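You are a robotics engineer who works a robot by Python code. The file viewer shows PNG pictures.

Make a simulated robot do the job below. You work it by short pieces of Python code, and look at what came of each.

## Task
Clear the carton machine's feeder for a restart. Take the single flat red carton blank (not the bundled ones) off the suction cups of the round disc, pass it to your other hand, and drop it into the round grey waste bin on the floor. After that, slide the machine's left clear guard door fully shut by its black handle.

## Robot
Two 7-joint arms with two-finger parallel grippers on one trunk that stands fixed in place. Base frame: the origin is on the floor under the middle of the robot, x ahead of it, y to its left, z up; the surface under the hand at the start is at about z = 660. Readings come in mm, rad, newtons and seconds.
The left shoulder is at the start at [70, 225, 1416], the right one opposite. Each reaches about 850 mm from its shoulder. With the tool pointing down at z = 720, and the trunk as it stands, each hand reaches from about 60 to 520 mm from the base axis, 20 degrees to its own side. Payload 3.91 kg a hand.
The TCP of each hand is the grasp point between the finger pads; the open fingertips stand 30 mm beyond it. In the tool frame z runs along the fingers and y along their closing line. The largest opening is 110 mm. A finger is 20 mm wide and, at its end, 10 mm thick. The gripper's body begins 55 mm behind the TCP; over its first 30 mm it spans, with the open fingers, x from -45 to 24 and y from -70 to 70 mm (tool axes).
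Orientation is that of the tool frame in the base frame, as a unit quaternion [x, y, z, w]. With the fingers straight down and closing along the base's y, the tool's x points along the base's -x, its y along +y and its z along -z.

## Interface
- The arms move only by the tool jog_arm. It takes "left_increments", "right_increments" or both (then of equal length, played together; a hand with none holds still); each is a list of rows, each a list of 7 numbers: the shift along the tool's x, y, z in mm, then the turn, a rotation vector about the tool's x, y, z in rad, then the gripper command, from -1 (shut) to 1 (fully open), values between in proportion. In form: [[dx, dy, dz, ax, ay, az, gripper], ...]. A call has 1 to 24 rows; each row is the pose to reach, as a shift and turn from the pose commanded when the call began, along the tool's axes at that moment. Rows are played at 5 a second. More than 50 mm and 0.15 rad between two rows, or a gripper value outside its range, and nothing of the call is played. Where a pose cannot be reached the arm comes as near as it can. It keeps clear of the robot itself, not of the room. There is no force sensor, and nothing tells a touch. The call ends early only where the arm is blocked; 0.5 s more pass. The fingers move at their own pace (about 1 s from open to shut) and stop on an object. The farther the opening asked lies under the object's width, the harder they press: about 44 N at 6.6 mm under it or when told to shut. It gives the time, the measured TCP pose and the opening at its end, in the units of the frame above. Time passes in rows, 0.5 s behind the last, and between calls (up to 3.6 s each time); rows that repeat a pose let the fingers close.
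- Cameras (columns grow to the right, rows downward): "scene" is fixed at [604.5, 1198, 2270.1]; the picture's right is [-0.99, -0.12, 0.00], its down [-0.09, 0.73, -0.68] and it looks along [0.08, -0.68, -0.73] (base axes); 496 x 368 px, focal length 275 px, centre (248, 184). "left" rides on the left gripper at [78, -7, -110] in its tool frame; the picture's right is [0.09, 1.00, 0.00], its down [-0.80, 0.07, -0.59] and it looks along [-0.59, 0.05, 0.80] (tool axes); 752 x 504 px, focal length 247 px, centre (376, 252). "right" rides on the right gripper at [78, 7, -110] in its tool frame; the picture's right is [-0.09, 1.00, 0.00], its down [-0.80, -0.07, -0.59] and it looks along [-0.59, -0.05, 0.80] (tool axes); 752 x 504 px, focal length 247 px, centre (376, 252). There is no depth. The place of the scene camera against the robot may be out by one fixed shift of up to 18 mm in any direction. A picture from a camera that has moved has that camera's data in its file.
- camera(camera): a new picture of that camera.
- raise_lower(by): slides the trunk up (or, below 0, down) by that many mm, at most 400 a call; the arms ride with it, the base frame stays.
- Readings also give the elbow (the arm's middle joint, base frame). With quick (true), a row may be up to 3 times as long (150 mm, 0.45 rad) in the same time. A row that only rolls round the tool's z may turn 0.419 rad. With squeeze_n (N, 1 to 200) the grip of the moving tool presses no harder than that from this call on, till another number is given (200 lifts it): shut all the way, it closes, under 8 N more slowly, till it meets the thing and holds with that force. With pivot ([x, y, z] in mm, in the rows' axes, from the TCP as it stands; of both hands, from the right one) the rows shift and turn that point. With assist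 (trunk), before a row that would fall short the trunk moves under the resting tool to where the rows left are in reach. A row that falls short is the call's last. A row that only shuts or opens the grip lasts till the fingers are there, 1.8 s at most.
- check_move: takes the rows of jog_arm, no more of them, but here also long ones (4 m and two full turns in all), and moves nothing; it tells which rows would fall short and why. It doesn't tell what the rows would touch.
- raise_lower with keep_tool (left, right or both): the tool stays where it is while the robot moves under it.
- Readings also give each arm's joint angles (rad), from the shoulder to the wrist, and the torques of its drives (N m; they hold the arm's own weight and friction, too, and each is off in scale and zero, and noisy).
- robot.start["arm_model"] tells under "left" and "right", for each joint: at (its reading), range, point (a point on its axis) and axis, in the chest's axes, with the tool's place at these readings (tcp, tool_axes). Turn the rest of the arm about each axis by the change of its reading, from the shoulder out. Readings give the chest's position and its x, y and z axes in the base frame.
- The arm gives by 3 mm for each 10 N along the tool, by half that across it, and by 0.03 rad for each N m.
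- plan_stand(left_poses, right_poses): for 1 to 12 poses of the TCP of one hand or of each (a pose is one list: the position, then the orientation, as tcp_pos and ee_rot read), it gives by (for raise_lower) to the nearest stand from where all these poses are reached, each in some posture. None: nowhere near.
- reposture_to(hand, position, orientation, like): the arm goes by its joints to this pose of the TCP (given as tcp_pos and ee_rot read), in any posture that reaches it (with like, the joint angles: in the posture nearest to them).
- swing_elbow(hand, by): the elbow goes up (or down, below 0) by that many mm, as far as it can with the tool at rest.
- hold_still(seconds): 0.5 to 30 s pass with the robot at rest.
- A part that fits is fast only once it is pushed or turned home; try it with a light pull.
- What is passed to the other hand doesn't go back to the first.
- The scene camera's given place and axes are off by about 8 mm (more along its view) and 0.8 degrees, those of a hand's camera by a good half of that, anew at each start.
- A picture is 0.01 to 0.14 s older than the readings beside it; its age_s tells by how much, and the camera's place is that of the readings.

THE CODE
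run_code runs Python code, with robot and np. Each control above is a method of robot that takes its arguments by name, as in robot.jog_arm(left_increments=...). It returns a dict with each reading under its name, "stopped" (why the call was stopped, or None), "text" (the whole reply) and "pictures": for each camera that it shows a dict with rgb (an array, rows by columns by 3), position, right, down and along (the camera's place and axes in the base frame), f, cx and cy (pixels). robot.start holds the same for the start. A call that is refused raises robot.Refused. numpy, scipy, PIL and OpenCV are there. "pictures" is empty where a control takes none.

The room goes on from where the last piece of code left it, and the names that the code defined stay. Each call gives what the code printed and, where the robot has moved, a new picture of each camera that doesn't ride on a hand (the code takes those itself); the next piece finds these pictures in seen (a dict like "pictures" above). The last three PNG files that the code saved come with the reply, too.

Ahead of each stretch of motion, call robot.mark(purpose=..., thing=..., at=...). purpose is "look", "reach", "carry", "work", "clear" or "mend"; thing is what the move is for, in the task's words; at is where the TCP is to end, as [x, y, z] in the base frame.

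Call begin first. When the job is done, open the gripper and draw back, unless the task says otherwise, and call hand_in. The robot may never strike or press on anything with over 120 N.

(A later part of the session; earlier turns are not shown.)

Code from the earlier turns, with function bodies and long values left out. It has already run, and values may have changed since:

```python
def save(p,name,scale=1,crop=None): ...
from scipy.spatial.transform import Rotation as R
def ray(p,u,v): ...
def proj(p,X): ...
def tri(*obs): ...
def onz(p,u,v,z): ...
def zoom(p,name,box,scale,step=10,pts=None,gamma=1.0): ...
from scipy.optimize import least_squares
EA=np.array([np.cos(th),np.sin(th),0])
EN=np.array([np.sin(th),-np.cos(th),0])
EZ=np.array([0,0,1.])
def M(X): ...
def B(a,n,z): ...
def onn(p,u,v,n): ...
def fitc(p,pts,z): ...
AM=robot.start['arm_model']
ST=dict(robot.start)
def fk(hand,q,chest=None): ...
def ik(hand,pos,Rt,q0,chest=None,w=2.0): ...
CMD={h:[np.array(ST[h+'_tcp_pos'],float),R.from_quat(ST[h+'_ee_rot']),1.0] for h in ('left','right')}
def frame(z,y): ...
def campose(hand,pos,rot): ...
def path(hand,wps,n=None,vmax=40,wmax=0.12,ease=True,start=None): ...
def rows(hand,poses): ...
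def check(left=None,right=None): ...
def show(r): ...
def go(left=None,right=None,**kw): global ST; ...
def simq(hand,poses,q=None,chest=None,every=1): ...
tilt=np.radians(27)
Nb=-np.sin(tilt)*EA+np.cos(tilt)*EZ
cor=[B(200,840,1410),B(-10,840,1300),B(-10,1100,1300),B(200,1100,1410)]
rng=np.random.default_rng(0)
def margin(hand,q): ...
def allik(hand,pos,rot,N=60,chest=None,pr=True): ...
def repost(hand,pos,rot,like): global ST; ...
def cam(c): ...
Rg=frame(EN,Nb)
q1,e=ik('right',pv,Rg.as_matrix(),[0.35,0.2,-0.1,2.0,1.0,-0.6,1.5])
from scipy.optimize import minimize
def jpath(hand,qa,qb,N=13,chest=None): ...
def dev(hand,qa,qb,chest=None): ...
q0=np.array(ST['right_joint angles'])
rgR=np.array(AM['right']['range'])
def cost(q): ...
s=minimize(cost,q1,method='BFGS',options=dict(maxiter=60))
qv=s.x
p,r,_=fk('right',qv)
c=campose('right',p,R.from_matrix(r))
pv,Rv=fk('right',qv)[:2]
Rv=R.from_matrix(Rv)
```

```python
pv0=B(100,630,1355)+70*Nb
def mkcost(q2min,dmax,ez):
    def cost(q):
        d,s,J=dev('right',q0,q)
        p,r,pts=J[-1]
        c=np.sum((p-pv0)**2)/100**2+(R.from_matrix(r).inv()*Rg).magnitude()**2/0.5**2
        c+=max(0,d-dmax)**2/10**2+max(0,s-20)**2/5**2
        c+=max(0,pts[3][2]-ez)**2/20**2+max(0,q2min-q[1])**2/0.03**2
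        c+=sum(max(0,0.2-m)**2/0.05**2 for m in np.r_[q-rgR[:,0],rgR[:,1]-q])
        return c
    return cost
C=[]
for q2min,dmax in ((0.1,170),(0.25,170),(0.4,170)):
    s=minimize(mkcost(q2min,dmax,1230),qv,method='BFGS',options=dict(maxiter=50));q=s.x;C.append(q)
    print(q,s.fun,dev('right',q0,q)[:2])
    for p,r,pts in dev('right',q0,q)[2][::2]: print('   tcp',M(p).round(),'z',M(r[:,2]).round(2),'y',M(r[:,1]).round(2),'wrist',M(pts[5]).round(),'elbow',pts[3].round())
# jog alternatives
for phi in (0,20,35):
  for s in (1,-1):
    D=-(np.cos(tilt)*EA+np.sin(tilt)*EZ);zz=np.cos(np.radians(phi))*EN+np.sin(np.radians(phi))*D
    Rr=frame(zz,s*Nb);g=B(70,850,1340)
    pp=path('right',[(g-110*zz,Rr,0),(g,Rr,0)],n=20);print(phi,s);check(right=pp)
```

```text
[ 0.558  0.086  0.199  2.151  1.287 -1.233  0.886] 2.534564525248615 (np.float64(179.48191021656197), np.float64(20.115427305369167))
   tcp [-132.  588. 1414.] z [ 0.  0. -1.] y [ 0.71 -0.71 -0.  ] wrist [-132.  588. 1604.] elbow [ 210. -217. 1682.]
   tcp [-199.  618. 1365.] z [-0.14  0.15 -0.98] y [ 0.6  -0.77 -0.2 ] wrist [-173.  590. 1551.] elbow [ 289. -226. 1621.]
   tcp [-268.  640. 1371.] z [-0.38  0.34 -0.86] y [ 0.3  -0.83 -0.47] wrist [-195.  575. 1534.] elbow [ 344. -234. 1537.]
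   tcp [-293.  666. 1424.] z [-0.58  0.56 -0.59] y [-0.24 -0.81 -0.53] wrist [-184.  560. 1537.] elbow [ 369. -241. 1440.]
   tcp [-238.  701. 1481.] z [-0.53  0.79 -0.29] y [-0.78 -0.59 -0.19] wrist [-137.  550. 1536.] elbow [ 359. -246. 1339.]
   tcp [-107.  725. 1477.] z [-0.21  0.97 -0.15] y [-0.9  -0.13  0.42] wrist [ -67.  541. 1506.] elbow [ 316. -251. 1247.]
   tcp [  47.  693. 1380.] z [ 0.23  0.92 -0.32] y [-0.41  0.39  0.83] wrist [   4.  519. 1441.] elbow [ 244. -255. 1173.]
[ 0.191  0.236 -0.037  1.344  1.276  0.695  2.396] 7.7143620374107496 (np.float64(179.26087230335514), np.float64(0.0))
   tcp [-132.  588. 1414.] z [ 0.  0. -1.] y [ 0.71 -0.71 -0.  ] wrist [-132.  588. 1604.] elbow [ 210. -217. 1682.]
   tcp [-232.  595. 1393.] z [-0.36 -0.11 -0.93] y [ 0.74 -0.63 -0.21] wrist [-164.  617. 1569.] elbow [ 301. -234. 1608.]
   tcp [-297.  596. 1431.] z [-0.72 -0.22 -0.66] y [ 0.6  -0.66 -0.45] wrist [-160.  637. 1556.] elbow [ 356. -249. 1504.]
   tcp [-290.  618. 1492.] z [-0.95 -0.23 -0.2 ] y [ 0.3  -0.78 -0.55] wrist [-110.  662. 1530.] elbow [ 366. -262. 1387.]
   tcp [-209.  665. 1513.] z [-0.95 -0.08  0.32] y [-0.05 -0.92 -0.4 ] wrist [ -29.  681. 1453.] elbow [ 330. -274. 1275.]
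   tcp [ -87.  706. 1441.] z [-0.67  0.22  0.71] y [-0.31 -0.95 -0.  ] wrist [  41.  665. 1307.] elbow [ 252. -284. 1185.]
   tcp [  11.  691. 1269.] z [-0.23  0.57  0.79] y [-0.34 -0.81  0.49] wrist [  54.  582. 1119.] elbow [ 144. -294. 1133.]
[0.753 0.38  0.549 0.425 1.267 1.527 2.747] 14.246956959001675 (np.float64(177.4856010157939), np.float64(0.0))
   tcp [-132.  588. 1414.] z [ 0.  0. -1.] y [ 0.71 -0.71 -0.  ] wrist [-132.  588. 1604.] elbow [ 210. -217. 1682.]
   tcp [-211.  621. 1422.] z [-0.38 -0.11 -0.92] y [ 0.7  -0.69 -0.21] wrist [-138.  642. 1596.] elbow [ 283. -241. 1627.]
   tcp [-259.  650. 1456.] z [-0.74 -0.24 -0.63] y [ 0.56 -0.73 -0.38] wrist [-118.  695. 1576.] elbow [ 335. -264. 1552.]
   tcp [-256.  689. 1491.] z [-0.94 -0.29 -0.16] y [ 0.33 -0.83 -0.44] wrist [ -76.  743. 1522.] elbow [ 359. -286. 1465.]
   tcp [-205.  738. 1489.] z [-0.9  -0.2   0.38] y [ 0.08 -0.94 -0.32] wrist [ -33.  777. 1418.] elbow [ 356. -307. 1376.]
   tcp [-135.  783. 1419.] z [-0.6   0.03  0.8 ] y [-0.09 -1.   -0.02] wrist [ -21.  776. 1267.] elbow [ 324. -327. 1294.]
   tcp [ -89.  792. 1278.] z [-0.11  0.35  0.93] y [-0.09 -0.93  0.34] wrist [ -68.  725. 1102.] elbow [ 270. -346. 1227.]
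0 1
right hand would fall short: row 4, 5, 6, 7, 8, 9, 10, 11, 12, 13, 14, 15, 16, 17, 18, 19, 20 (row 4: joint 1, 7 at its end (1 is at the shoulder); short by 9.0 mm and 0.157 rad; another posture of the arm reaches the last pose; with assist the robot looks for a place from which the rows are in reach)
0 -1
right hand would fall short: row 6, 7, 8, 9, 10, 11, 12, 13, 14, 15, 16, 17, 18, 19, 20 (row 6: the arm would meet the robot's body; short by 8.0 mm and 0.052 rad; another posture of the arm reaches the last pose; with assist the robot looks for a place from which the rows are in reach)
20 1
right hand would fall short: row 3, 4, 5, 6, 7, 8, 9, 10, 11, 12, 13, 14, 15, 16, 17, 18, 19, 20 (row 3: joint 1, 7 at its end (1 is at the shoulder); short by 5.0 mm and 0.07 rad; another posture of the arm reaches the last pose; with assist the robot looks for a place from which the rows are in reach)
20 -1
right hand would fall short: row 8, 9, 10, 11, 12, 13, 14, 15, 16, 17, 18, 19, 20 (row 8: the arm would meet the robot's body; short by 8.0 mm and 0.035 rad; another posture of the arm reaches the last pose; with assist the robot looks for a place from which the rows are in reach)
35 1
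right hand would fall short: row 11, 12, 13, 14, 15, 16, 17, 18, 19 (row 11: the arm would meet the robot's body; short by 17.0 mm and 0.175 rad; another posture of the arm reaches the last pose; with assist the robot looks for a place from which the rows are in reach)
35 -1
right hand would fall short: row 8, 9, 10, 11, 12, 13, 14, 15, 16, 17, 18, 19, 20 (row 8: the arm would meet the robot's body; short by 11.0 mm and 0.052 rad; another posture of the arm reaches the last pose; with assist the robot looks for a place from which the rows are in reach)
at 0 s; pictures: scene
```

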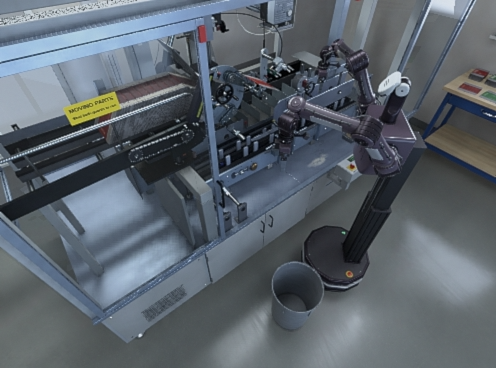

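```python
import time
_AM={h:(np.array(AM[h]['point']),np.array([np.array(a)/np.linalg.norm(a) for a in AM[h]['axis']]),np.array(AM[h]['at']),np.array(AM[h]['tcp']),np.array(AM[h]['tool_axes']).T,np.array(AM[h]['range'])) for h in AM}
_K={h:[np.array([[0,-a[2],a[1]],[a[2],0,-a[0]],[-a[1],a[0],0]]) for a in _AM[h][1]] for h in AM}
_K2={h:[k@k for k in _K[h]] for h in AM}
I3=np.eye(3)
def fkj(hand,q,chest=None):
    Pt,Ax,at,tcp,Rt,_=_AM[hand];Rm=np.array(ST['chest axes']).T;t=np.array(ST['chest position'] if chest is None else chest,float)
    pts=np.empty((7,3));axs=np.empty((7,3))
    for i in range(7):
        pts[i]=Rm@Pt[i]+t;axs[i]=Rm@Ax[i];d=q[i]-at[i]
        Ri=I3+np.sin(d)*_K[hand][i]+(1-np.cos(d))*_K2[hand][i]
        Rm=Rm@Ri;t=pts[i]-Rm@Pt[i]
    p=Rm@tcp+t
    return p,Rm@Rt,pts,np.r_[np.cross(axs,p-pts).T,300*axs.T]
def rv(Rm):
    v=0.5*np.array([Rm[2,1]-Rm[1,2],Rm[0,2]-Rm[2,0],Rm[1,0]-Rm[0,1]]);s=np.linalg.norm(v);c=(np.trace(Rm)-1)/2
    return v*(np.arctan2(s,c)/s) if s>1e-9 else v
def track(hand,poses,q=None,chest=None):
    q=np.array(ST[hand+'_joint angles'] if q is None else q,float);Q=[];E=[];PT=[]
    for p,r,g in poses:
        Rt=r.as_matrix()
        for it in range(3):
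            pp_,rr,pts,J=fkj(hand,q,chest);e=np.r_[p-pp_,300*rv(Rt@rr.T)]
            q=q+J.T@np.linalg.solve(J@J.T+25*np.eye(6),e)
        Q.append(q);E.append(np.linalg.norm(e));PT.append(pts)
    return np.array(Q),np.array(E),np.array(PT)
# null-space style search: smooth joint path with tool near the straight line, then see what min-norm tracking does
def curved(x,pend,Rend,n=20):
    p0,r0,_=CMD['right'];out=[]
    dr=(Rend*r0.inv()).as_rotvec()
    for t in np.arange(1,n+1)/n:
        b1=3*t*(1-t)**2;b2=3*t*t*(1-t)
        p=p0+(pend-p0)*t+100*(b1*x[0:3]+b2*x[3:6])
        r=R.from_rotvec(b1*x[6:9]+b2*x[9:12])*R.from_rotvec(dr*t)*r0
        out.append((p,r,1.0))
    return out
pend=B(100,680,1355)+55*Nb
def res(x,Rend):
    pp=curved(x,pend,Rend,14);Q,E,PT=track('right',pp)
    m=np.minimum(Q-rgR[:,0],rgR[:,1]-Q)
    Pp=np.array([M(p[0]) for p in pp])
    return np.r_[x*0.5,np.maximum(0,0.08-m).ravel()*20,np.maximum(0,-0.12-Q[:,1])*20,np.maximum(0,1400-Pp[:,2])/10,np.maximum(0,Pp[:,1]-740)/10,E/5,max(0,Q[-1,0]-0.9)*5]
best=[]
t0=time.time()
for k in range(4):
    x0=rng.normal(0,0.7,12) if k else np.r_[-2.5*EA+0.5*EZ,-2*EA+2.5*EZ,np.zeros(6)]
    s=least_squares(res,x0,args=(Rg,),max_nfev=30);best.append((s.cost,s.x));print(k,s.cost,s.x.round(2),time.time()-t0)
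x=min(best,key=lambda b:b[0])[1]
pp=curved(x,pend,Rg,22);Q,E,PT=track('right',pp)
for (p,r,g),q,pt in zip(pp,Q,PT): print(M(p).round(),M(r.as_matrix()[:,2]).round(2),q.round(2),pt[3].round())
check(right=pp)
```

```text
0 205.5391469829619 [-0.83 -2.12 -0.38  0.04  0.76  3.39  0.17 -1.6   0.94 -6.42  1.74 -0.09] 3.156466007232666
1 277.3939905615614 [-0.5  -0.08 -0.72 -2.28  0.77  0.93 -0.17 -1.75  1.1  -4.57  1.47  1.71] 6.442183971405029
2 205.08065305572916 [ 1.14 -1.73  0.53  0.84  0.46  3.84  0.15 -2.25  1.32 -7.41  2.16 -0.49] 9.764765501022339
3 132.52600015536322 [ 2.17 -0.4   0.52 -1.51 -2.73 -0.46 -0.4  -1.36  3.63 -5.11  2.72  1.05] 12.996552228927612
[-105.  620. 1417.] [ 0.18  0.12 -0.98] [ 2.68 -0.02  1.81  1.72  1.25  0.86  2.63] [ 206. -238. 1684.]
[ -88.  644. 1422.] [ 0.3   0.15 -0.94] [2.69 0.07 1.84 1.64 1.32 0.78 2.39] [ 204. -265. 1682.]
[ -76.  665. 1424.] [ 0.36  0.16 -0.92] [2.67 0.14 1.87 1.54 1.37 0.74 2.2 ] [ 207. -287. 1676.]
[ -69.  682. 1425.] [ 0.38  0.17 -0.91] [2.64 0.18 1.88 1.46 1.39 0.71 2.04] [ 214. -298. 1669.]
[ -66.  697. 1426.] [ 0.35  0.2  -0.91] [2.6  0.18 1.87 1.42 1.38 0.67 1.9 ] [ 224. -297. 1664.]
[ -67.  710. 1425.] [ 0.32  0.26 -0.91] [2.56 0.14 1.84 1.43 1.34 0.6  1.77] [ 236. -286. 1659.]
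[ -70.  719. 1423.] [ 0.28  0.34 -0.9 ] [2.52 0.08 1.81 1.47 1.29 0.52 1.65] [ 246. -270. 1655.]
[ -74.  727. 1420.] [ 0.23  0.42 -0.88] [2.48 0.02 1.77 1.55 1.22 0.42 1.56] [ 256. -252. 1650.]
[ -80.  732. 1417.] [ 0.2   0.51 -0.84] [ 2.45 -0.03  1.74  1.63  1.16  0.32  1.49] [ 263. -235. 1646.]
[ -86.  736. 1414.] [ 0.17  0.58 -0.79] [ 2.43 -0.08  1.73  1.71  1.09  0.21  1.46] [ 268. -222. 1642.]
[ -92.  737. 1410.] [ 0.16  0.65 -0.75] [ 2.42 -0.11  1.73  1.78  1.04  0.11  1.45] [ 271. -212. 1639.]
[ -96.  737. 1406.] [ 0.15  0.7  -0.7 ] [ 2.41 -0.13  1.74  1.85  0.99  0.03  1.48] [ 271. -206. 1638.]
[ -99.  736. 1403.] [ 0.16  0.73 -0.66] [ 2.43 -0.13  1.76  1.9   0.96 -0.04  1.53] [ 269. -204. 1640.]
[-100.  733. 1399.] [ 0.18  0.76 -0.63] [ 2.45 -0.13  1.78  1.94  0.94 -0.1   1.62] [ 263. -207. 1645.]
[ -97.  729. 1397.] [ 0.22  0.77 -0.6 ] [ 2.49 -0.11  1.81  1.97  0.94 -0.14  1.73] [ 254. -213. 1653.]
[ -90.  723. 1395.] [ 0.28  0.77 -0.57] [ 2.55 -0.07  1.85  2.    0.95 -0.17  1.89] [ 241. -224. 1663.]
[ -78.  717. 1393.] [ 0.36  0.78 -0.51] [ 2.63 -0.01  1.9   2.03  0.97 -0.21  2.08] [ 222. -240. 1675.]
[ -61.  711. 1393.] [ 0.45  0.79 -0.41] [ 2.72  0.07  1.97  2.08  0.99 -0.3   2.31] [ 199. -263. 1685.]
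[ -38.  703. 1393.] [ 0.5   0.83 -0.25] [ 2.81  0.17  2.07  2.15  1.   -0.47  2.59] [ 175. -293. 1689.]
[  -8.  696. 1395.] [ 0.46  0.89 -0.06] [ 2.88  0.3   2.25  2.23  0.92 -0.76  2.95] [ 153. -330. 1685.]
[  29.  688. 1399.] [0.27 0.96 0.08] [ 3.07  0.66  2.62  2.29  0.4  -1.12  3.51] [  98. -418. 1645.]
[  75.  680. 1404.] [-0.  1.  0.] [ 3.56  1.79  2.98  2.21 -0.97 -1.54  4.27] [  84. -525. 1425.]
right hand would fall short: row 21, 22 (row 21: joint 1, 7 at its end (1 is at the shoulder); short by 30.0 mm and 0.576 rad; another posture of the arm reaches the last pose; with assist the robot looks for a place from which the rows are in reach)
at 0 s; pictures: scene
```

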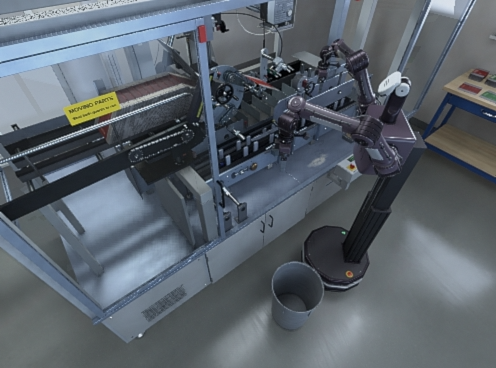

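```python
def jp(hand,qa,qb,N=13,chest=None):
    J=[fkj(hand,qa+(qb-qa)*t,chest) for t in np.linspace(0,1,N)]
    Pp=np.array([j[0] for j in J]);a,b=Pp[0],Pp[-1]
    t=np.clip((Pp-a)@(b-a)/((b-a)@(b-a)),0,1)
    return np.linalg.norm(Pp-(a+t[:,None]*(b-a)),axis=1),Pp,J
def mkres(q2min,dmax,ez):
    def f(q):
        d,Pp,J=jp('right',q0,q);p,r,pts,_=J[-1]
        return np.r_[(p-pv0)/100,rv(r@Rg.as_matrix().T)/0.6,np.maximum(0,d-dmax)/4,np.maximum(0,1385-Pp[:,2])/5,max(0,1430-p[2])/5,max(0,p@EN-680)/5,max(0,pts[3][2]-ez)/20,max(0,q2min-q[1])/0.01,np.maximum(0,0.15-np.r_[q-rgR[:,0],rgR[:,1]-q])/0.03]
    return f
C=[]
for q2min,dmax,ez in ((-0.05,180,1250),(0.0,180,1280),(0.05,180,1300),(0.1,180,1330)):
    s=least_squares(mkres(q2min,dmax,ez),qv);q=s.x;C.append(q)
    d,Pp,J=jp('right',q0,q);print(q,s.cost,d.max())
    for p,r,pts,_ in J[::3]: print('   tcp',M(p).round(),'z',M(r[:,2]).round(2),'y',M(r[:,1]).round(2),'wrist',M(pts[5]).round(),'elbow',pts[3].round())
    c=campose('right',J[-1][0],R.from_matrix(J[-1][1]));print('   cam',M(c['position']),[proj(c,X).round() for X in cor])
```

```text
[ 0.504 -0.05  -0.172  2.129  1.316 -0.411  1.055] 0.07676721894847693 171.80510310118973
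   tcp [-132.  588. 1414.] z [ 0.  0. -1.] y [ 0.71 -0.71 -0.  ] wrist [-132.  588. 1604.] elbow [ 210. -217. 1682.]
   tcp [-256.  592. 1393.] z [-0.38  0.1  -0.92] y [ 0.55 -0.78 -0.31] wrist [-184.  574. 1568.] elbow [ 321. -220. 1580.]
   tcp [-288.  607. 1484.] z [-0.79  0.31 -0.54] y [-0.05 -0.9  -0.44] wrist [-138.  548. 1586.] elbow [ 369. -218. 1435.]
   tcp [-146.  654. 1548.] z [-0.73  0.68 -0.02] y [-0.68 -0.73  0.13] wrist [  -7.  524. 1551.] elbow [ 338. -213. 1282.]
   tcp [  94.  643. 1430.] z [-0.13  0.99  0.04] y [-0.45 -0.1   0.89] wrist [ 118.  455. 1422.] elbow [ 231. -207. 1164.]
   cam [ 173.712  541.108 1467.113] [array([273.,  46.]), array([327., 245.]), array([332., 174.]), array([305.,  40.])]
[ 0.506 -0.    -0.185  2.097  1.317 -0.422  1.113] 0.10135546583848284 180.03701947098398
   tcp [-132.  588. 1414.] z [ 0.  0. -1.] y [ 0.71 -0.71 -0.  ] wrist [-132.  588. 1604.] elbow [ 210. -217. 1682.]
   tcp [-260.  593. 1393.] z [-0.38  0.1  -0.92] y [ 0.56 -0.77 -0.31] wrist [-188.  575. 1568.] elbow [ 321. -223. 1580.]
   tcp [-294.  608. 1489.] z [-0.79  0.3  -0.53] y [-0.03 -0.89 -0.46] wrist [-144.  550. 1589.] elbow [ 369. -226. 1435.]
   tcp [-150.  657. 1556.] z [-0.74  0.67  0.01] y [-0.67 -0.74  0.1 ] wrist [  -9.  530. 1555.] elbow [ 339. -224. 1283.]
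   tcp [  96.  651. 1430.] z [-0.13  0.99  0.06] y [-0.45 -0.11  0.89] wrist [ 121.  463. 1418.] elbow [ 232. -221. 1163.]
   cam [ 176.566  548.236 1464.986] [array([270.,  51.]), array([325., 251.]), array([329., 178.]), array([301.,  45.])]
[ 0.54   0.048 -0.104  2.003  1.325 -0.336  1.169] 0.4839547407212894 181.8588518925805
   tcp [-132.  588. 1414.] z [ 0.  0. -1.] y [ 0.71 -0.71 -0.  ] wrist [-132.  588. 1604.] elbow [ 210. -217. 1682.]
   tcp [-258.  596. 1391.] z [-0.37  0.08 -0.92] y [ 0.56 -0.77 -0.29] wrist [-187.  582. 1567.] elbow [ 320. -227. 1582.]
   tcp [-300.  611. 1478.] z [-0.79  0.25 -0.56] y [ 0.02 -0.9  -0.43] wrist [-150.  564. 1584.] elbow [ 369. -233. 1440.]
   tcp [-175.  665. 1546.] z [-0.81  0.59 -0.03] y [-0.59 -0.8   0.11] wrist [ -21.  553. 1552.] elbow [ 342. -236. 1289.]
   tcp [  56.  680. 1430.] z [-0.3   0.95  0.09] y [-0.42 -0.21  0.88] wrist [ 112.  500. 1413.] elbow [ 240. -237. 1169.]
   cam [ 152.406  591.802 1462.525] [array([153., -67.]), array([288., 233.]), array([288., 143.]), array([226., -46.])]
[ 0.508  0.098 -0.042  1.703  1.322  0.322  1.581] 1.611689901942081 181.7238988343974
   tcp [-132.  588. 1414.] z [ 0.  0. -1.] y [ 0.71 -0.71 -0.  ] wrist [-132.  588. 1604.] elbow [ 210. -217. 1682.]
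   tcp [-261.  588. 1401.] z [-0.44 -0.06 -0.9 ] y [ 0.62 -0.74 -0.25] wrist [-177.  600. 1572.] elbow [ 322. -231. 1580.]
   tcp [-299.  596. 1485.] z [-0.87 -0.05 -0.48] y [ 0.25 -0.9  -0.35] wrist [-133.  605. 1578.] elbow [ 369. -241. 1434.]
   tcp [-187.  647. 1541.] z [-0.98  0.17  0.12] y [-0.17 -0.98  0.02] wrist [  -1.  614. 1518.] elbow [ 338. -248. 1283.]
   tcp [   7.  680. 1430.] z [-0.62  0.61  0.49] y [-0.18 -0.72  0.67] wrist [ 126.  564. 1337.] elbow [ 232. -254. 1165.]
   cam [ 133.944  633.951 1423.812] [array([-7755., -5396.]), array([135., 265.]), array([ 40., 131.]), array([-628., -489.])]
at 0 s; pictures: none, as the robot has not moved
```

```python
qv=C[1];pv,Rv=fkj('right',qv)[:2];Rv=R.from_matrix(Rv)
robot.mark(purpose='reach',thing='single flat red carton blank',at=[float(x) for x in pv])
repost('right',pv,Rv,qv)
R1=cam('right');save(R1,'r.png',2)
S1=cam('scene');save(S1,'s.png',3)
```

```text
Traceback (most recent call last):
  File "code15", line 4, in <module>
    repost('right',pv,Rv,qv)
    ~~~~~~^^^^^^^^^^^^^^^^^^
  File "code9", line 4, in repost
    r=robot.reposture_to(hand=hand,position=[float(x) for x in pos],orientation=[float(x) for x in rot.as_quat()],like=[float(x) for x in like]);ST=r
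Refused: it found no way there; nothing moved
at 0 s; pictures: scene
```

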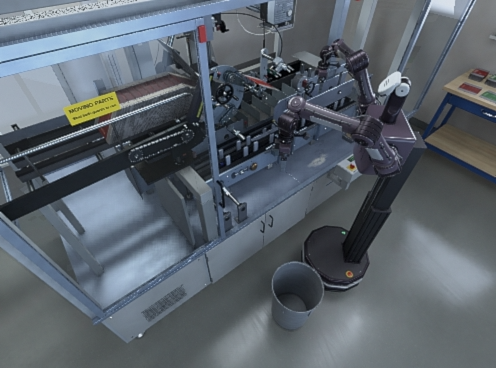

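```python
def ok(left=None,right=None):
    kw={}
    if left: kw['left_increments']=rows('left',left)
    if right: kw['right_increments']=rows('right',right)
    return robot.check_move(**kw)['text']
d,Pp,J=jp('right',q0,C[1],N=21)
pp=[(j[0]+(CMD['right'][0]-J[0][0]),R.from_matrix(j[1]),1) for j in J[1:]]+[(B(100,750,1355),Rg,1),(B(100,850,1355),Rg,1)]
print(ok(right=pp))
for (a,n,z),zd,yd in [((-190,690,1470),B(0,1,0),B(-0.7,0,0.7)),((-190,690,1500),B(0,1,0.3),B(-0.7,0,0.7)),((-250,660,1500),B(-0.5,1,0),B(-0.7,0,0.7)),((-250,660,1500),B(-0.5,1,0.4),B(-0.7,0,0.7)),((-120,700,1450),B(0.3,1,0),B(-0.7,0,0.7)),((-190,690,1470),B(0,1,0),B(0.7,0,-0.7)),((-190,690,1470),B(0,1,0),B(1,0,0))]:
    Rv=frame(zd,yd);s=1 if (Rv.as_matrix()[:,1]@Nb>0) else -1
    pp=path('right',[(B(a,n,z),Rv,1),(B(100,700,1400),frame(EN,s*Nb),1)],n=24,ease=False)
    print((a,n,z),M(zd),M(yd),ok(right=pp)[:260])
```

```text
right hand would fall short: row 20, 21 (row 20: the arm would meet the robot's body; short by 58.0 mm and 5.358 rad; another posture of the arm reaches the last pose; with assist the robot looks for a place from which the rows are in reach)
(-190, 690, 1470) [0. 1. 0.] [-0.7  0.   0.7] right hand would fall short: row 19, 20, 21, 22, 23, 24 (row 19: joint 1, 7 at its end (1 is at the shoulder); short by 2.0 mm and 2.932 rad; another posture of the arm reaches the last pose; with assist the robot looks for a place from which the rows are in r
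(-190, 690, 1500) [0.  1.  0.3] [-0.7  0.   0.7] right hand would fall short: row 19, 20, 21, 22, 23, 24 (row 19: joint 1, 7 at its end (1 is at the shoulder); short by 2.0 mm and 3.002 rad; another posture of the arm reaches the last pose; with assist the robot looks for a place from which the rows are in r
(-250, 660, 1500) [-0.5  1.   0. ] [-0.7  0.   0.7] right hand would fall short: row 22, 23, 24 (row 22: joint 1, 7 at its end (1 is at the shoulder); short by 32.0 mm and 2.775 rad; another posture of the arm reaches the last pose; with assist the robot looks for a place from which the rows are in reach)
(-250, 660, 1500) [-0.5  1.   0.4] [-0.7  0.   0.7] right hand would fall short: row 22, 23, 24 (row 22: joint 1, 7 at its end (1 is at the shoulder); short by 32.0 mm and 2.775 rad; another posture of the arm reaches the last pose; with assist the robot looks for a place from which the rows are in reach)
(-120, 700, 1450) [0.3 1.  0. ] [-0.7  0.   0.7] right hand would fall short: row 3, 4, 5, 6, 7, 8, 9, 10, 11, 12, 13, 14, 15, 16, 17, 18, 19, 20, 21, 22, 23, 24 (row 3: joint 1, 7 at its end (1 is at the shoulder); short by 11.0 mm and 0.157 rad; another posture of the arm reaches the last pose; with assist
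(-190, 690, 1470) [0. 1. 0.] [ 0.7 -0.  -0.7] right hand would fall short: row 22, 23, 24 (row 22: the arm would meet the robot's body; short by 42.0 mm and 0.035 rad; another posture of the arm reaches the last pose; with assist the robot looks for a place from which the rows are in reach)
(-190, 690, 1470) [0. 1. 0.] [1. 0. 0.] right hand would fall short: row 21, 22, 23, 24 (row 21: joint 3, 7 at its end (1 is at the shoulder); short by 20.0 mm and 0.052 rad; another posture of the arm reaches the last pose; with assist the robot looks for a place from which the rows are in reach)
at 0 s; pictures: scene
```

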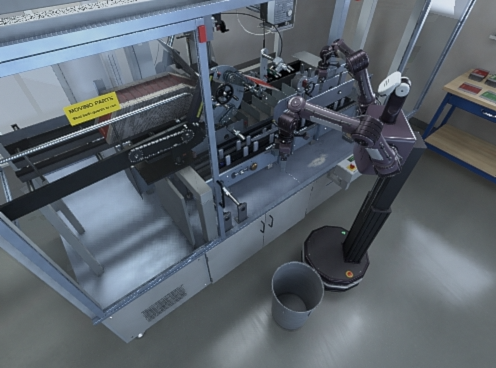

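```python
def mkres2(q2min,dmax,ez):
    def f(q):
        d,Pp,J=jp('right',q0,q);p,r,pts,_=J[-1]
        d=np.linalg.norm(Pp-(Pp[0]+np.linspace(0,1,len(Pp))[:,None]*(Pp[-1]-Pp[0])),axis=1)
        return np.r_[(p-pv0)/100,rv(r@Rg.as_matrix().T)/0.5,np.maximum(0,d-dmax)/4,np.maximum(0,1390-Pp[:,2])/5,max(0,1430-p[2])/5,max(0,p@EN-690)/5,max(0,pts[3][2]-ez)/10,max(0,q2min-q[1])/0.01,np.maximum(0,0.15-np.r_[q-rgR[:,0],rgR[:,1]-q])/0.03]
    return f
C=[]
for q2min,dmax,ez in ((-0.05,180,1250),(-0.05,160,1290),(-0.05,140,1330),(0.05,170,1300)):
    s=least_squares(mkres2(q2min,dmax,ez),qv);q=s.x;C.append(q)
    d,Pp,J=jp('right',q0,q);print(q,s.cost,d.max())
    for p,r,pts,_ in J[::3]: print('   tcp',M(p).round(),'z',M(r[:,2]).round(2),'y',M(r[:,1]).round(2),'wrist',M(pts[5]).round(),'elbow',pts[3].round())
    c=campose('right',J[-1][0],R.from_matrix(J[-1][1]));print('   cam',M(c['position']),[proj(c,X).round() for X in cor])
    pp=path('right',[(B(100,700,1385),Rg,1),(B(100,850,1355),Rg,1)],start=(J[-1][0],R.from_matrix(J[-1][1]),1))
    Q,E,PT=track('right',pp,q);print('   then',Q[:,1].min().round(2),Q[len(Q)//2].round(2),Q[-1].round(2))
```

```text
[ 0.921 -0.051  0.234  1.948  1.323 -0.14   0.748] 2.726506169977235 161.677519495321
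   tcp [-132.  588. 1414.] z [ 0.  0. -1.] y [ 0.71 -0.71 -0.  ] wrist [-132.  588. 1604.] elbow [ 210. -217. 1682.]
   tcp [-230.  601. 1390.] z [-0.29  0.08 -0.95] y [ 0.45 -0.87 -0.21] wrist [-175.  586. 1571.] elbow [ 304. -220. 1604.]
   tcp [-283.  614. 1442.] z [-0.65  0.22 -0.73] y [-0.07 -0.97 -0.23] wrist [-160.  572. 1580.] elbow [ 360. -220. 1493.]
   tcp [-234.  651. 1514.] z [-0.82  0.46 -0.33] y [-0.55 -0.8   0.25] wrist [ -78.  563. 1577.] elbow [ 366. -218. 1369.]
   tcp [ -80.  691. 1510.] z [-0.63  0.78 -0.02] y [-0.36 -0.27  0.89] wrist [  40.  543. 1513.] elbow [ 320. -214. 1250.]
   cam [  40.753  647.693 1552.819] [array([1976., 1140.]), array([ 36., 171.]), array([ 60., -24.]), array([-1682., -2053.])]
   then -0.22 [ 0.42 -0.16  0.11  2.05  0.88 -0.51  1.26] [ 0.65  0.05  0.33  1.52  0.54 -0.43  1.61]
[ 1.076 -0.051  0.336  1.961  1.323 -0.202  0.547] 3.561000223049604 153.72173808416736
   tcp [-132.  588. 1414.] z [ 0.  0. -1.] y [ 0.71 -0.71 -0.  ] wrist [-132.  588. 1604.] elbow [ 210. -217. 1682.]
   tcp [-222.  605. 1389.] z [-0.25  0.11 -0.96] y [ 0.4  -0.89 -0.2 ] wrist [-175.  584. 1572.] elbow [ 297. -220. 1612.]
   tcp [-279.  620. 1434.] z [-0.57  0.27 -0.77] y [-0.16 -0.96 -0.22] wrist [-170.  568. 1581.] elbow [ 353. -221. 1515.]
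   tcp [-249.  652. 1508.] z [-0.76  0.5  -0.42] y [-0.63 -0.73  0.27] wrist [-105.  557. 1588.] elbow [ 370. -219. 1403.]
   tcp [-118.  691. 1532.] z [-0.62  0.78 -0.1 ] y [-0.39 -0.19  0.9 ] wrist [  -0.  542. 1551.] elbow [ 342. -216. 1290.]
   cam [   1.093  649.802 1582.006] [array([1604.,  893.]), array([-39., 139.]), array([ 23., -70.]), array([-4553., -5271.])]
   then -0.29 [ 0.47 -0.26  0.12  2.09  0.97 -0.42  1.09] [ 0.67  0.    0.38  1.52  0.52 -0.41  1.56]
[ 1.221 -0.052  0.443  1.967  1.324 -0.257  0.356] 4.364384251883621 138.30561086533478
   tcp [-132.  588. 1414.] z [ 0.  0. -1.] y [ 0.71 -0.71 -0.  ] wrist [-132.  588. 1604.] elbow [ 210. -217. 1682.]
   tcp [-213.  609. 1389.] z [-0.2   0.14 -0.97] y [ 0.35 -0.92 -0.2 ] wrist [-175.  584. 1573.] elbow [ 290. -220. 1620.]
   tcp [-271.  627. 1425.] z [-0.49  0.32 -0.81] y [-0.25 -0.94 -0.22] wrist [-178.  566. 1580.] elbow [ 346. -221. 1534.]
   tcp [-259.  655. 1497.] z [-0.68  0.54 -0.5 ] y [-0.71 -0.65  0.27] wrist [-130.  553. 1592.] elbow [ 369. -221. 1434.]
   tcp [-152.  691. 1542.] z [-0.59  0.79 -0.18] y [-0.42 -0.11  0.9 ] wrist [ -41.  541. 1576.] elbow [ 357. -218. 1330.]
   cam [ -36.63   650.002 1598.634] [array([1453.,  848.]), array([-98.,  91.]), array([   9., -120.]), array([-22406., -26901.])]
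   then -0.37 [ 0.49 -0.34  0.17  2.11  0.89 -0.41  1.05] [ 0.69 -0.05  0.44  1.52  0.48 -0.39  1.5 ]
[ 1.11   0.048  0.309  1.922  1.324 -0.214  0.574] 4.584355749918002 167.1822578685626
   tcp [-132.  588. 1414.] z [ 0.  0. -1.] y [ 0.71 -0.71 -0.  ] wrist [-132.  588. 1604.] elbow [ 210. -217. 1682.]
   tcp [-230.  606. 1389.] z [-0.24  0.11 -0.96] y [ 0.42 -0.88 -0.21] wrist [-185.  585. 1573.] elbow [ 295. -228. 1614.]
   tcp [-298.  617. 1439.] z [-0.58  0.26 -0.77] y [-0.12 -0.96 -0.24] wrist [-188.  567. 1586.] elbow [ 351. -236. 1520.]
   tcp [-275.  647. 1526.] z [-0.78  0.47 -0.4 ] y [-0.59 -0.77  0.24] wrist [-126.  557. 1602.] elbow [ 369. -242. 1411.]
   tcp [-141.  691. 1564.] z [-0.66  0.75 -0.04] y [-0.35 -0.27  0.9 ] wrist [ -15.  548. 1571.] elbow [ 346. -246. 1300.]
   cam [ -18.817  653.677 1608.521] [array([1317.,  595.]), array([-186.,  168.]), array([-105.,  -83.]), array([6352., 5500.])]
   then -0.22 [ 0.45 -0.18  0.07  2.09  1.01 -0.45  1.14] [ 0.65  0.05  0.33  1.52  0.54 -0.43  1.62]
at 0 s; pictures: none, as the robot has not moved
```

```python
for qv in C[:3]:
    pv,Rv=fkj('right',qv)[:2];Rv=R.from_matrix(Rv)
    robot.mark(purpose='reach',thing='single flat red carton blank',at=[float(x) for x in pv])
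    try:
        repost('right',pv,Rv,qv)
        R1=cam('right');save(R1,'r.png',2)
        break
    except robot.Refused as e: print(qv,e)
```

```text
[ 0.921 -0.051  0.234  1.948  1.323 -0.14   0.748] it found no way there; nothing moved
[ 1.076 -0.051  0.336  1.961  1.323 -0.202  0.547] it found no way there; nothing moved
[ 1.221 -0.052  0.443  1.967  1.324 -0.257  0.356] it found no way there; nothing moved
at 0 s; pictures: scene
```

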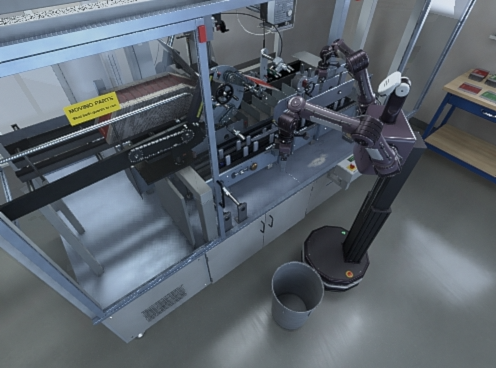

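```python
def swing(hand,q,p,r,sign=-1,chest=None,steps=120):
    q=q.copy();out=[];rg=_AM[hand][5];prev=None;Rt=r.as_matrix()
    for k in range(steps):
        pp_,rr,pts,J=fkj(hand,q,chest);nv=np.linalg.svd(J)[2][-1]
        if prev is None:
            dz=fkj(hand,q+1e-3*nv,chest)[2][3][2]-pts[3][2]
            if dz*sign<0: nv=-nv
        elif nv@prev<0: nv=-nv
        prev=nv;q=q+0.05*nv
        for it in range(2):
            pp_,rr,pts,J=fkj(hand,q,chest);q=q+np.linalg.pinv(J)@np.r_[p-pp_,300*rv(Rt@rr.T)]
        if np.any(q<rg[:,0]+0.02) or np.any(q>rg[:,1]-0.02): break
        if out and (pts[3][2]-out[-1][1][2])*sign<0: break
        out.append((q.copy(),pts[3].copy()))
    return out
for a in (-170,-120,-70):
  for n in (700,740):
    for yaw in (-15,0,15):
      for pit in (0,20):
        zd=B(np.sin(np.radians(yaw)),np.cos(np.radians(yaw)),-np.tan(np.radians(pit)))
        Rv=frame(zd,Nb);p=B(a,n,1440)
        pp=path('right',[(p,Rv,1)]);Q,E,PT=track('right',pp)
        m=np.minimum(Q-rgR[:,0],rgR[:,1]-Q).min()
        sw=swing('right',Q[-1],p,Rv)
        print(a,n,yaw,pit,'m',m.round(2),'q2min',Q[:,1].min().round(2),Q[-1].round(2),'| swing to',(sw[-1][1].round(),min(s[0][1] for s in sw).round(2)) if sw else None)
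```

```text
-170 700 -15 0 m -2.22 q2min -0.06 [ 3.33  0.49  2.53  2.29 -0.71 -0.95  5.22] | swing to None
-170 700 -15 20 m -2.49 q2min -0.14 [ 2.93 -0.14  2.24  2.23 -0.06 -0.3   5.49] | swing to None
-170 700 0 0 m -1.51 q2min -0.06 [ 3.4   0.38  2.09  2.3   0.34 -0.81  4.52] | swing to None
-170 700 0 20 m -2.04 q2min -0.06 [ 3.14  0.03  2.11  2.23  0.24 -0.32  5.04] | swing to None
-170 700 15 0 m -1.17 q2min -0.05 [ 3.51  0.48  1.88  2.22  0.73 -0.46  4.17] | swing to None
-170 700 15 20 m -1.66 q2min -0.06 [ 3.3   0.2   1.98  2.16  0.49 -0.14  4.66] | swing to None
-170 740 -15 0 m -2.04 q2min -0.06 [ 3.33  0.62  2.53  2.14 -0.63 -0.95  5.04] | swing to None
-170 740 -15 20 m -2.44 q2min -0.06 [ 2.92  0.01  2.3   2.09 -0.15 -0.28  5.44] | swing to None
-170 740 0 0 m -1.51 q2min -0.06 [ 3.39  0.51  2.16  2.17  0.25 -0.78  4.52] | swing to None
-170 740 0 20 m -2.03 q2min -0.06 [ 3.12  0.16  2.18  2.09  0.15 -0.3   5.03] | swing to None
-170 740 15 0 m -1.21 q2min -0.05 [ 3.49  0.58  1.96  2.08  0.64 -0.45  4.21] | swing to None
-170 740 15 20 m -1.67 q2min -0.05 [ 3.28  0.32  2.06  2.02  0.41 -0.13  4.68] | swing to None
-120 700 -15 0 m -2.62 q2min -0.06 [ 3.09  0.42  2.78  2.25 -1.03 -0.86  5.62] | swing to None
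-120 700 -15 20 m -2.67 q2min -0.26 [ 2.86 -0.26  2.35  2.22 -0.13 -0.23  5.67] | swing to None
-120 700 0 0 m -1.79 q2min -0.06 [ 3.32  0.37  2.34  2.33  0.01 -0.9   4.79] | swing to None
-120 700 0 20 m -2.23 q2min -0.07 [ 3.06 -0.07  2.25  2.25  0.14 -0.34  5.24] | swing to None
-120 700 15 0 m -1.25 q2min -0.05 [ 3.41  0.46  2.04  2.27  0.64 -0.61  4.25] | swing to None
-120 700 15 20 m -1.79 q2min -0.06 [ 3.22  0.13  2.12  2.2   0.42 -0.23  4.8 ] | swing to None
-120 740 -15 0 m -2.36 q2min -0.06 [ 3.12  0.6   2.79  2.11 -0.95 -0.92  5.36] | swing to None
-120 740 -15 20 m -2.6 q2min -0.1 [ 2.85 -0.1   2.4   2.08 -0.22 -0.22  5.6 ] | swing to None
-120 740 0 0 m -1.71 q2min -0.06 [ 3.31  0.51  2.38  2.19 -0.01 -0.86  4.72] | swing to None
-120 740 0 20 m -2.2 q2min -0.06 [ 3.04  0.08  2.31  2.11  0.06 -0.32  5.2 ] | swing to None
-120 740 15 0 m -1.28 q2min -0.05 [ 3.39  0.56  2.12  2.13  0.55 -0.58  4.28] | swing to None
-120 740 15 20 m -1.79 q2min -0.06 [ 3.2   0.25  2.18  2.07  0.34 -0.21  4.79] | swing to None
-70 700 -15 0 m -2.89 q2min -0.06 [ 2.88  0.2   2.9   2.21 -1.1  -0.69  5.89] | swing to None
-70 700 -15 20 m -2.82 q2min -0.36 [ 2.8  -0.36  2.45  2.19 -0.19 -0.15  5.82] | swing to None
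-70 700 0 0 m -2.14 q2min -0.06 [ 3.22  0.4   2.64  2.31 -0.43 -0.93  5.14] | swing to None
-70 700 0 20 m -2.43 q2min -0.17 [ 2.98 -0.17  2.39  2.24  0.03 -0.32  5.43] | swing to None
-70 700 15 0 m -1.4 q2min -0.06 [ 3.31  0.42  2.24  2.3   0.49 -0.74  4.4 ] | swing to None
-70 700 15 20 m -1.96 q2min -0.06 [ 3.14  0.05  2.27  2.22  0.33 -0.29  4.96] | swing to None
-70 740 -15 0 m -2.65 q2min -0.06 [ 2.89  0.43  2.95  2.06 -1.1  -0.79  5.65] | swing to None
-70 740 -15 20 m -2.74 q2min -0.19 [ 2.78 -0.19  2.49  2.05 -0.28 -0.15  5.74] | swing to None
-70 740 0 0 m -1.96 q2min -0.06 [ 3.2   0.53  2.63  2.17 -0.34 -0.91  4.96] | swing to None
-70 740 0 20 m -2.37 q2min -0.06 [ 2.96 -0.01  2.43  2.1  -0.04 -0.3   5.37] | swing to None
-70 740 15 0 m -1.4 q2min -0.05 [ 3.28  0.54  2.3   2.16  0.42 -0.7   4.41] | swing to None
-70 740 15 20 m -1.93 q2min -0.06 [ 3.11  0.19  2.32  2.08  0.26 -0.27  4.94] | swing to None
at 0 s; pictures: none, as the robot has not moved
```

```python
def jposes(hand,qa,qb,n,g0=1,g1=1,chest=None):
    v=np.ones(n);v[0]=v[-1]=0.4;v[1]=v[-2]=0.8;T=np.cumsum(v)/v.sum()
    a=fkj(hand,qa,chest);off=CMD[hand][0]-a[0];ro=CMD[hand][1]*R.from_matrix(a[1]).inv();out=[]
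    for t in T:
        p,r,_,_=fkj(hand,qa+(qb-qa)*t,chest)
        out.append((p+off*(1-t),R.from_rotvec(ro.as_rotvec()*(1-t))*R.from_matrix(r),g0+(g1-g0)*t))
    return out
for a in (-170,-120,-70,-20):
  for n in (700,750):
    for yaw in (0,20,35):
      for pit in (0,20):
        zd=B(np.sin(np.radians(yaw)),np.cos(np.radians(yaw)),-np.tan(np.radians(pit)))
        Rv=frame(zd,Nb);p=B(a,n,1440)
        qd,e=ik('right',p,Rv.as_matrix(),[0.4,0.5,0,2,1.0,-0.6,1.5],w=0.2)
        sw=swing('right',qd,p,Rv,+1)
        if not sw or e>2: print(a,n,yaw,pit,'none');continue
        print(a,n,yaw,pit,qd.round(2),'| up to',sw[-1][0].round(2),sw[-1][1].round(),min(s[0][1] for s in sw).round(2))
```

```text
-170 700 0 0 [ 1.02 -0.21  1.27  2.31 -0.28 -1.18  1.29] | up to [ 2.94  0.1   2.02  2.3   0.53 -0.88 -1.38] [ 137. -273. 1705.] -0.33
-170 700 0 20 [ 0.43  0.51  0.67  2.19  0.91 -1.64  1.24] | up to [ 0.33  0.74  0.57  2.13  1.43 -1.74  0.98] [ 154. -436. 1219.] 0.53
-170 700 20 0 [ 1.23  0.05  1.17  2.16  0.9  -1.73  0.07] | up to [ 2.05  0.13  1.96  2.11 -1.42 -1.84  1.26] [ 334. -281. 1546.] -0.09
-170 700 20 20 [ 0.77  0.38  0.87  2.1   0.84 -1.9   0.75] | up to [ 1.59  0.09  1.52  2.06 -1.21 -1.98  1.72] [ 366. -272. 1423.] 0.08
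-170 700 35 0 none
-170 700 35 20 none
-170 750 0 0 [ 0.71  0.05  1.11  2.13 -0.36 -1.05  1.74] | up to [ 2.94  0.24  2.12  2.13  0.38 -0.83 -1.33] [ 136. -312. 1696.] -0.25
-170 750 0 20 [ 0.63  0.43  0.67  2.01  0.84 -1.51  1.14] | up to [ 0.7   0.55  0.55  1.93  1.44 -1.54  0.65] [ 243. -390. 1235.] 0.44
-170 750 20 0 none
-170 750 20 20 [ 0.93  0.34  0.89  1.93  0.76 -1.76  0.7 ] | up to [ 1.55  0.21  1.51  1.82 -1.44 -1.92  2.  ] [ 358. -308. 1412.] 0.17
-170 750 35 0 none
-170 750 35 20 [ 1.05  0.4   0.98  1.79  0.7  -1.99  0.48] | up to [ 1.5   0.24  1.42  1.79 -0.7  -1.99  1.28] [ 356. -315. 1398.] 0.23
-120 700 0 0 [ 0.49 -0.04  0.86  2.33 -0.   -1.07  1.65] | up to [ 0.99 -0.37  1.06  2.33  0.19 -1.05  0.9 ] [ 314. -133. 1267.] -0.37
-120 700 0 20 [ 0.32  0.62  0.5   2.21  0.95 -1.63  1.46] | up to [ 0.27  0.85  0.38  2.16  1.43 -1.72  1.23] [ 139. -455. 1235.] 0.64
-120 700 20 0 [ 1.3  -0.16  1.16  2.23  0.82 -1.58  0.08] | up to [ 1.89 -0.06  1.94  2.17 -1.41 -1.67  1.39] [ 357. -225. 1504.] -0.27
-120 700 20 20 [ 0.71  0.32  0.73  2.15  0.88 -1.82  0.85] | up to [ 1.6  -0.03  1.54  2.08 -1.43 -1.96  1.94] [ 370. -237. 1424.] -0.04
-120 700 35 0 none
-120 700 35 20 none
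-120 750 0 0 [ 0.5   0.1   0.84  2.15 -0.02 -1.    1.75] | up to [ 1.38 -0.38  1.32  2.15  0.17 -0.96  0.57] [ 351. -132. 1366.] -0.38
-120 750 0 20 [ 0.54  0.5   0.49  2.02  0.92 -1.5   1.3 ] | up to [ 0.63  0.58  0.37  1.95  1.43 -1.52  0.87] [ 230. -397. 1228.] 0.51
-120 750 20 0 [ 0.05  0.62  1.09  2.03 -0.92 -0.61  2.96] | up to [ 0.02  0.64  1.09  2.04 -0.9  -0.59  2.97] [  83. -418. 1186.] 0.64
-120 750 20 20 [ 0.88  0.26  0.78  1.97  0.77 -1.69  0.79] | up to [ 1.4   0.11  1.41  1.88 -1.42 -1.81  2.15] [ 361. -278. 1369.] 0.09
-120 750 35 0 none
-120 750 35 20 [ 1.02  0.3   0.9   1.85  0.74 -1.92  0.53] | up to [ 1.57  0.12  1.5   1.81 -1.05 -1.98  1.55] [ 364. -282. 1419.] 0.11
-70 700 0 0 [ 0.28  0.19  0.51  2.31  0.49 -1.03  1.63] | up to [ 0.79 -0.38  0.79  2.31  0.41 -0.91  0.92] [ 282. -127. 1227.] -0.38
-70 700 0 20 [ 0.28  0.79  0.31  2.2   0.98 -1.64  1.71] | up to [ 0.29  0.99  0.16  2.15  1.41 -1.73  1.5 ] [ 134. -478. 1267.] 0.8
-70 700 20 0 none
-70 700 20 20 [ 0.66  0.3   0.58  2.17  0.89 -1.74  0.98] | up to [ 0.56  0.57  0.42  2.11  1.44 -1.86  0.75] [ 217. -395. 1217.] 0.31
-70 700 35 0 none
-70 700 35 20 [ 0.84  0.24  0.74  2.08  0.86 -1.96  0.65] | up to [ 1.53 -0.11  1.46  2.07 -0.96 -1.98  1.51] [ 369. -211. 1405.] -0.11
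-70 750 0 0 [ 0.39  0.21  0.57  2.14  0.33 -0.97  1.72] | up to [ 1.01 -0.38  0.98  2.14  0.27 -0.85  0.86] [ 316. -130. 1274.] -0.38
-70 750 0 20 none
-70 750 20 0 [ 0.2   0.52  0.93  2.07 -0.84 -0.75  2.83] | up to [ 0.02  0.66  0.92  2.08 -0.74 -0.68  2.97] [  85. -421. 1188.] 0.54
-70 750 20 20 [ 0.83  0.21  0.66  2.    0.77 -1.61  0.91] | up to [ 0.81  0.41  0.49  1.9   1.44 -1.71  0.48] [ 278. -354. 1243.] 0.22
-70 750 35 0 none
-70 750 35 20 [ 0.99  0.2   0.81  1.9   0.76 -1.84  0.6 ] | up to [ 1.61  0.03  1.55  1.81 -1.34 -1.97  1.79] [ 368. -254. 1429.] -0.0
-20 700 0 0 [ 0.29  0.38  0.21  2.25  0.92 -1.    1.53] | up to [-0.51  1.2   0.63  2.28  0.34 -1.26  2.96] [  36. -509. 1323.] 0.41
-20 700 0 20 [ 0.34  0.94  0.07  2.16  0.98 -1.67  1.95] | up to [ 0.49  1.16 -0.21  2.11  1.44 -1.77  1.73] [ 145. -498. 1315.] 0.96
-20 700 20 0 [ 0.32  0.26  0.85  2.26 -0.83 -0.95  2.66] | up to [ 0.97 -0.38  1.19  2.27 -0.68 -1.21  1.62] [ 309. -132. 1261.] -0.38
-20 700 20 20 [ 0.61  0.3   0.42  2.17  0.9  -1.66  1.14] | up to [ 0.59  0.56  0.25  2.11  1.45 -1.76  0.87] [ 226. -388. 1219.] 0.32
-20 700 35 0 none
-20 700 35 20 [ 0.81  0.17  0.62  2.1   0.87 -1.86  0.73] | up to [ 1.62 -0.2   1.56  2.04 -1.36 -1.98  1.81] [ 367. -185. 1430.] -0.21
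-20 750 0 0 [ 0.37  0.33  0.32  2.09  0.64 -0.94  1.68] | up to [-0.24  1.17  0.45  2.11  0.23 -1.16  2.98] [  61. -505. 1306.] 0.36
-20 750 0 20 [ 0.53  0.75  0.06  1.97  1.05 -1.53  1.67] | up to [ 0.63  0.8  -0.07  1.91  1.41 -1.56  1.38] [ 209. -439. 1258.] 0.76
-20 750 20 0 [ 0.49  0.19  0.86  2.08 -0.72 -0.95  2.36] | up to [ 1.16 -0.37  1.24  2.1  -0.32 -1.18  1.15] [ 334. -133. 1307.] -0.37
-20 750 20 20 [ 0.78  0.18  0.53  1.99  0.76 -1.53  1.04] | up to [ 0.85  0.31  0.4   1.91  1.41 -1.58  0.54] [ 294. -323. 1242.] 0.18
-20 750 35 0 none
-20 750 35 20 [ 0.97  0.11  0.73  1.92  0.75 -1.74  0.67] | up to [ 1.51 -0.05  1.47  1.82 -1.42 -1.88  1.99] [ 369. -229. 1399.] -0.08
at 0 s; pictures: none, as the robot has not moved
```

```python
p0,r0,_=CMD['right'];ppre=B(100,700,1390)
def resm(q):
    p,r,pts,_=fkj('right',q);Rm=R.from_matrix(r)
    L=np.linalg.norm(p-p0)+np.linalg.norm(p-ppre);A=(r0.inv()*Rm).magnitude()+(Rg.inv()*Rm).magnitude()
    return np.r_[L/200,A/1.5,(Rg.inv()*Rm).magnitude()/1.5,(q[0]-1.55)*20,max(0,-0.2-q[1])*50,max(0,1440-p[2])/10,max(0,p@EN-735)/10,max(0,abs(q[4])-0.9)*20,max(0,abs(q[5])-1.5)*20,max(0,q[6]-1.5)*10]
cands=[]
for init in ([1.55,-0.1,1.3,2,0.5,-0.8,0.5],[1.55,-0.1,1.3,2,0.8,-0.2,0.8],[1.55,-0.1,1.3,2,-0.5,-0.8,1.2]):
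    s=least_squares(resm,init);q=s.x;p,r,pts,_=fkj('right',q);Rm=R.from_matrix(r)
    up=swing('right',q,p,Rm,+1);dn=swing('right',q,p,Rm,-1)
    print(s.cost,q.round(2),M(p).round(),'z',M(r[:,2]).round(2),'y',M(r[:,1]).round(2),'wrist',M(pts[5]).round())
    for x in up[::-6]+dn[::6]+dn[-1:]: print('    ',x[0].round(2),x[1].round())
    cands.append((q,p,Rm,up,dn))
```

```text
3.447023595865177 [ 1.55 -0.2   1.33  2.19  0.9  -1.5  -0.48] [-112.  713. 1440.] z [0.33 0.94 0.07] y [-0.23  0.01  0.97] wrist [-174.  534. 1426.]
     [ 1.87 -0.07  1.99  2.13 -1.41 -1.55  1.15] [ 358. -223. 1498.]
     [ 1.83 -0.13  1.93  2.16 -1.18 -1.52  0.99] [ 361. -204. 1486.]
     [ 1.79 -0.19  1.87  2.18 -0.94 -1.5   0.83] [ 361. -188. 1477.]
     [ 1.77 -0.23  1.81  2.2  -0.71 -1.49  0.66] [ 361. -175. 1469.]
     [ 1.74 -0.26  1.74  2.22 -0.47 -1.49  0.49] [ 361. -166. 1461.]
     [ 1.7  -0.28  1.67  2.22 -0.24 -1.48  0.33] [ 360. -160. 1453.]
     [ 1.67 -0.29  1.6   2.23 -0.   -1.48  0.16] [ 361. -158. 1445.]
     [ 1.64 -0.29  1.52  2.22  0.24 -1.48 -0.01] [ 362. -160. 1437.]
     [ 1.61 -0.27  1.45  2.22  0.47 -1.49 -0.17] [ 364. -165. 1429.]
     [ 1.58 -0.24  1.39  2.2   0.71 -1.49 -0.34] [ 365. -174. 1421.]
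     [ 1.54 -0.19  1.32  2.18  0.94 -1.5  -0.51] [ 367. -186. 1413.]
     [ 1.51 -0.14  1.27  2.16  1.17 -1.52 -0.67] [ 369. -202. 1403.]
     [ 1.46 -0.08  1.21  2.13  1.41 -1.55 -0.83] [ 369. -220. 1389.]
     [ 1.46 -0.08  1.21  2.13  1.41 -1.55 -0.83] [ 369. -220. 1389.]
3.447023595732338 [ 1.55 -0.2   1.33  2.19  0.9  -1.5  -0.48] [-112.  713. 1440.] z [0.33 0.94 0.07] y [-0.23  0.01  0.97] wrist [-174.  534. 1426.]
     [ 1.87 -0.07  1.99  2.13 -1.41 -1.55  1.15] [ 358. -223. 1498.]
     [ 1.83 -0.13  1.93  2.16 -1.18 -1.52  0.99] [ 361. -204. 1486.]
     [ 1.79 -0.19  1.87  2.18 -0.94 -1.5   0.83] [ 361. -188. 1477.]
     [ 1.77 -0.23  1.81  2.2  -0.71 -1.49  0.66] [ 361. -175. 1469.]
     [ 1.74 -0.26  1.74  2.22 -0.47 -1.49  0.49] [ 361. -166. 1461.]
     [ 1.7  -0.28  1.67  2.22 -0.24 -1.48  0.33] [ 360. -160. 1453.]
     [ 1.67 -0.29  1.6   2.23 -0.   -1.48  0.16] [ 361. -158. 1445.]
     [ 1.64 -0.29  1.52  2.22  0.24 -1.48 -0.01] [ 362. -160. 1437.]
     [ 1.61 -0.27  1.45  2.22  0.47 -1.49 -0.17] [ 364. -165. 1429.]
     [ 1.58 -0.24  1.39  2.2   0.71 -1.49 -0.34] [ 365. -174. 1421.]
     [ 1.54 -0.19  1.32  2.18  0.94 -1.5  -0.51] [ 367. -186. 1413.]
     [ 1.51 -0.14  1.27  2.16  1.17 -1.52 -0.67] [ 369. -202. 1403.]
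     [ 1.46 -0.08  1.21  2.13  1.41 -1.55 -0.83] [ 369. -220. 1389.]
     [ 1.46 -0.08  1.21  2.13  1.41 -1.55 -0.83] [ 369. -220. 1389.]
3.410571895403647 [ 1.55 -0.2   1.66  2.21 -0.9  -1.5   1.08] [-118.  708. 1440.] z [ 0.3   0.95 -0.02] y [-0.22  0.09  0.97] wrist [-176.  527. 1444.]
     [ 1.67 -0.09  1.79  2.15 -1.41 -1.56  1.42] [ 369. -216. 1441.]
     [ 1.6  -0.15  1.73  2.18 -1.18 -1.52  1.27] [ 369. -200. 1423.]
     [ 1.56 -0.19  1.67  2.2  -0.94 -1.51  1.11] [ 367. -187. 1410.]
     [ 1.54 -0.21  1.65  2.21 -0.86 -1.5   1.05] [ 367. -183. 1406.]
     [ 1.5  -0.24  1.58  2.23 -0.63 -1.49  0.89] [ 365. -173. 1396.]
     [ 1.46 -0.26  1.51  2.24 -0.39 -1.48  0.72] [ 362. -166. 1386.]
     [ 1.43 -0.27  1.44  2.24 -0.16 -1.48  0.56] [ 361. -163. 1376.]
     [ 1.39 -0.27  1.36  2.24  0.08 -1.48  0.39] [ 360. -164. 1367.]
     [ 1.36 -0.25  1.29  2.24  0.32 -1.48  0.23] [ 359. -169. 1359.]
     [ 1.33 -0.22  1.22  2.23  0.55 -1.49  0.06] [ 359. -178. 1352.]
     [ 1.3  -0.18  1.15  2.22  0.79 -1.5  -0.1 ] [ 359. -190. 1345.]
     [ 1.28 -0.13  1.09  2.2   1.03 -1.51 -0.27] [ 359. -205. 1338.]
     [ 1.25 -0.06  1.04  2.17  1.26 -1.53 -0.42] [ 357. -224. 1330.]
     [ 1.21 -0.01  1.    2.15  1.42 -1.56 -0.52] [ 354. -239. 1322.]
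at 0 s; pictures: none, as the robot has not moved
```

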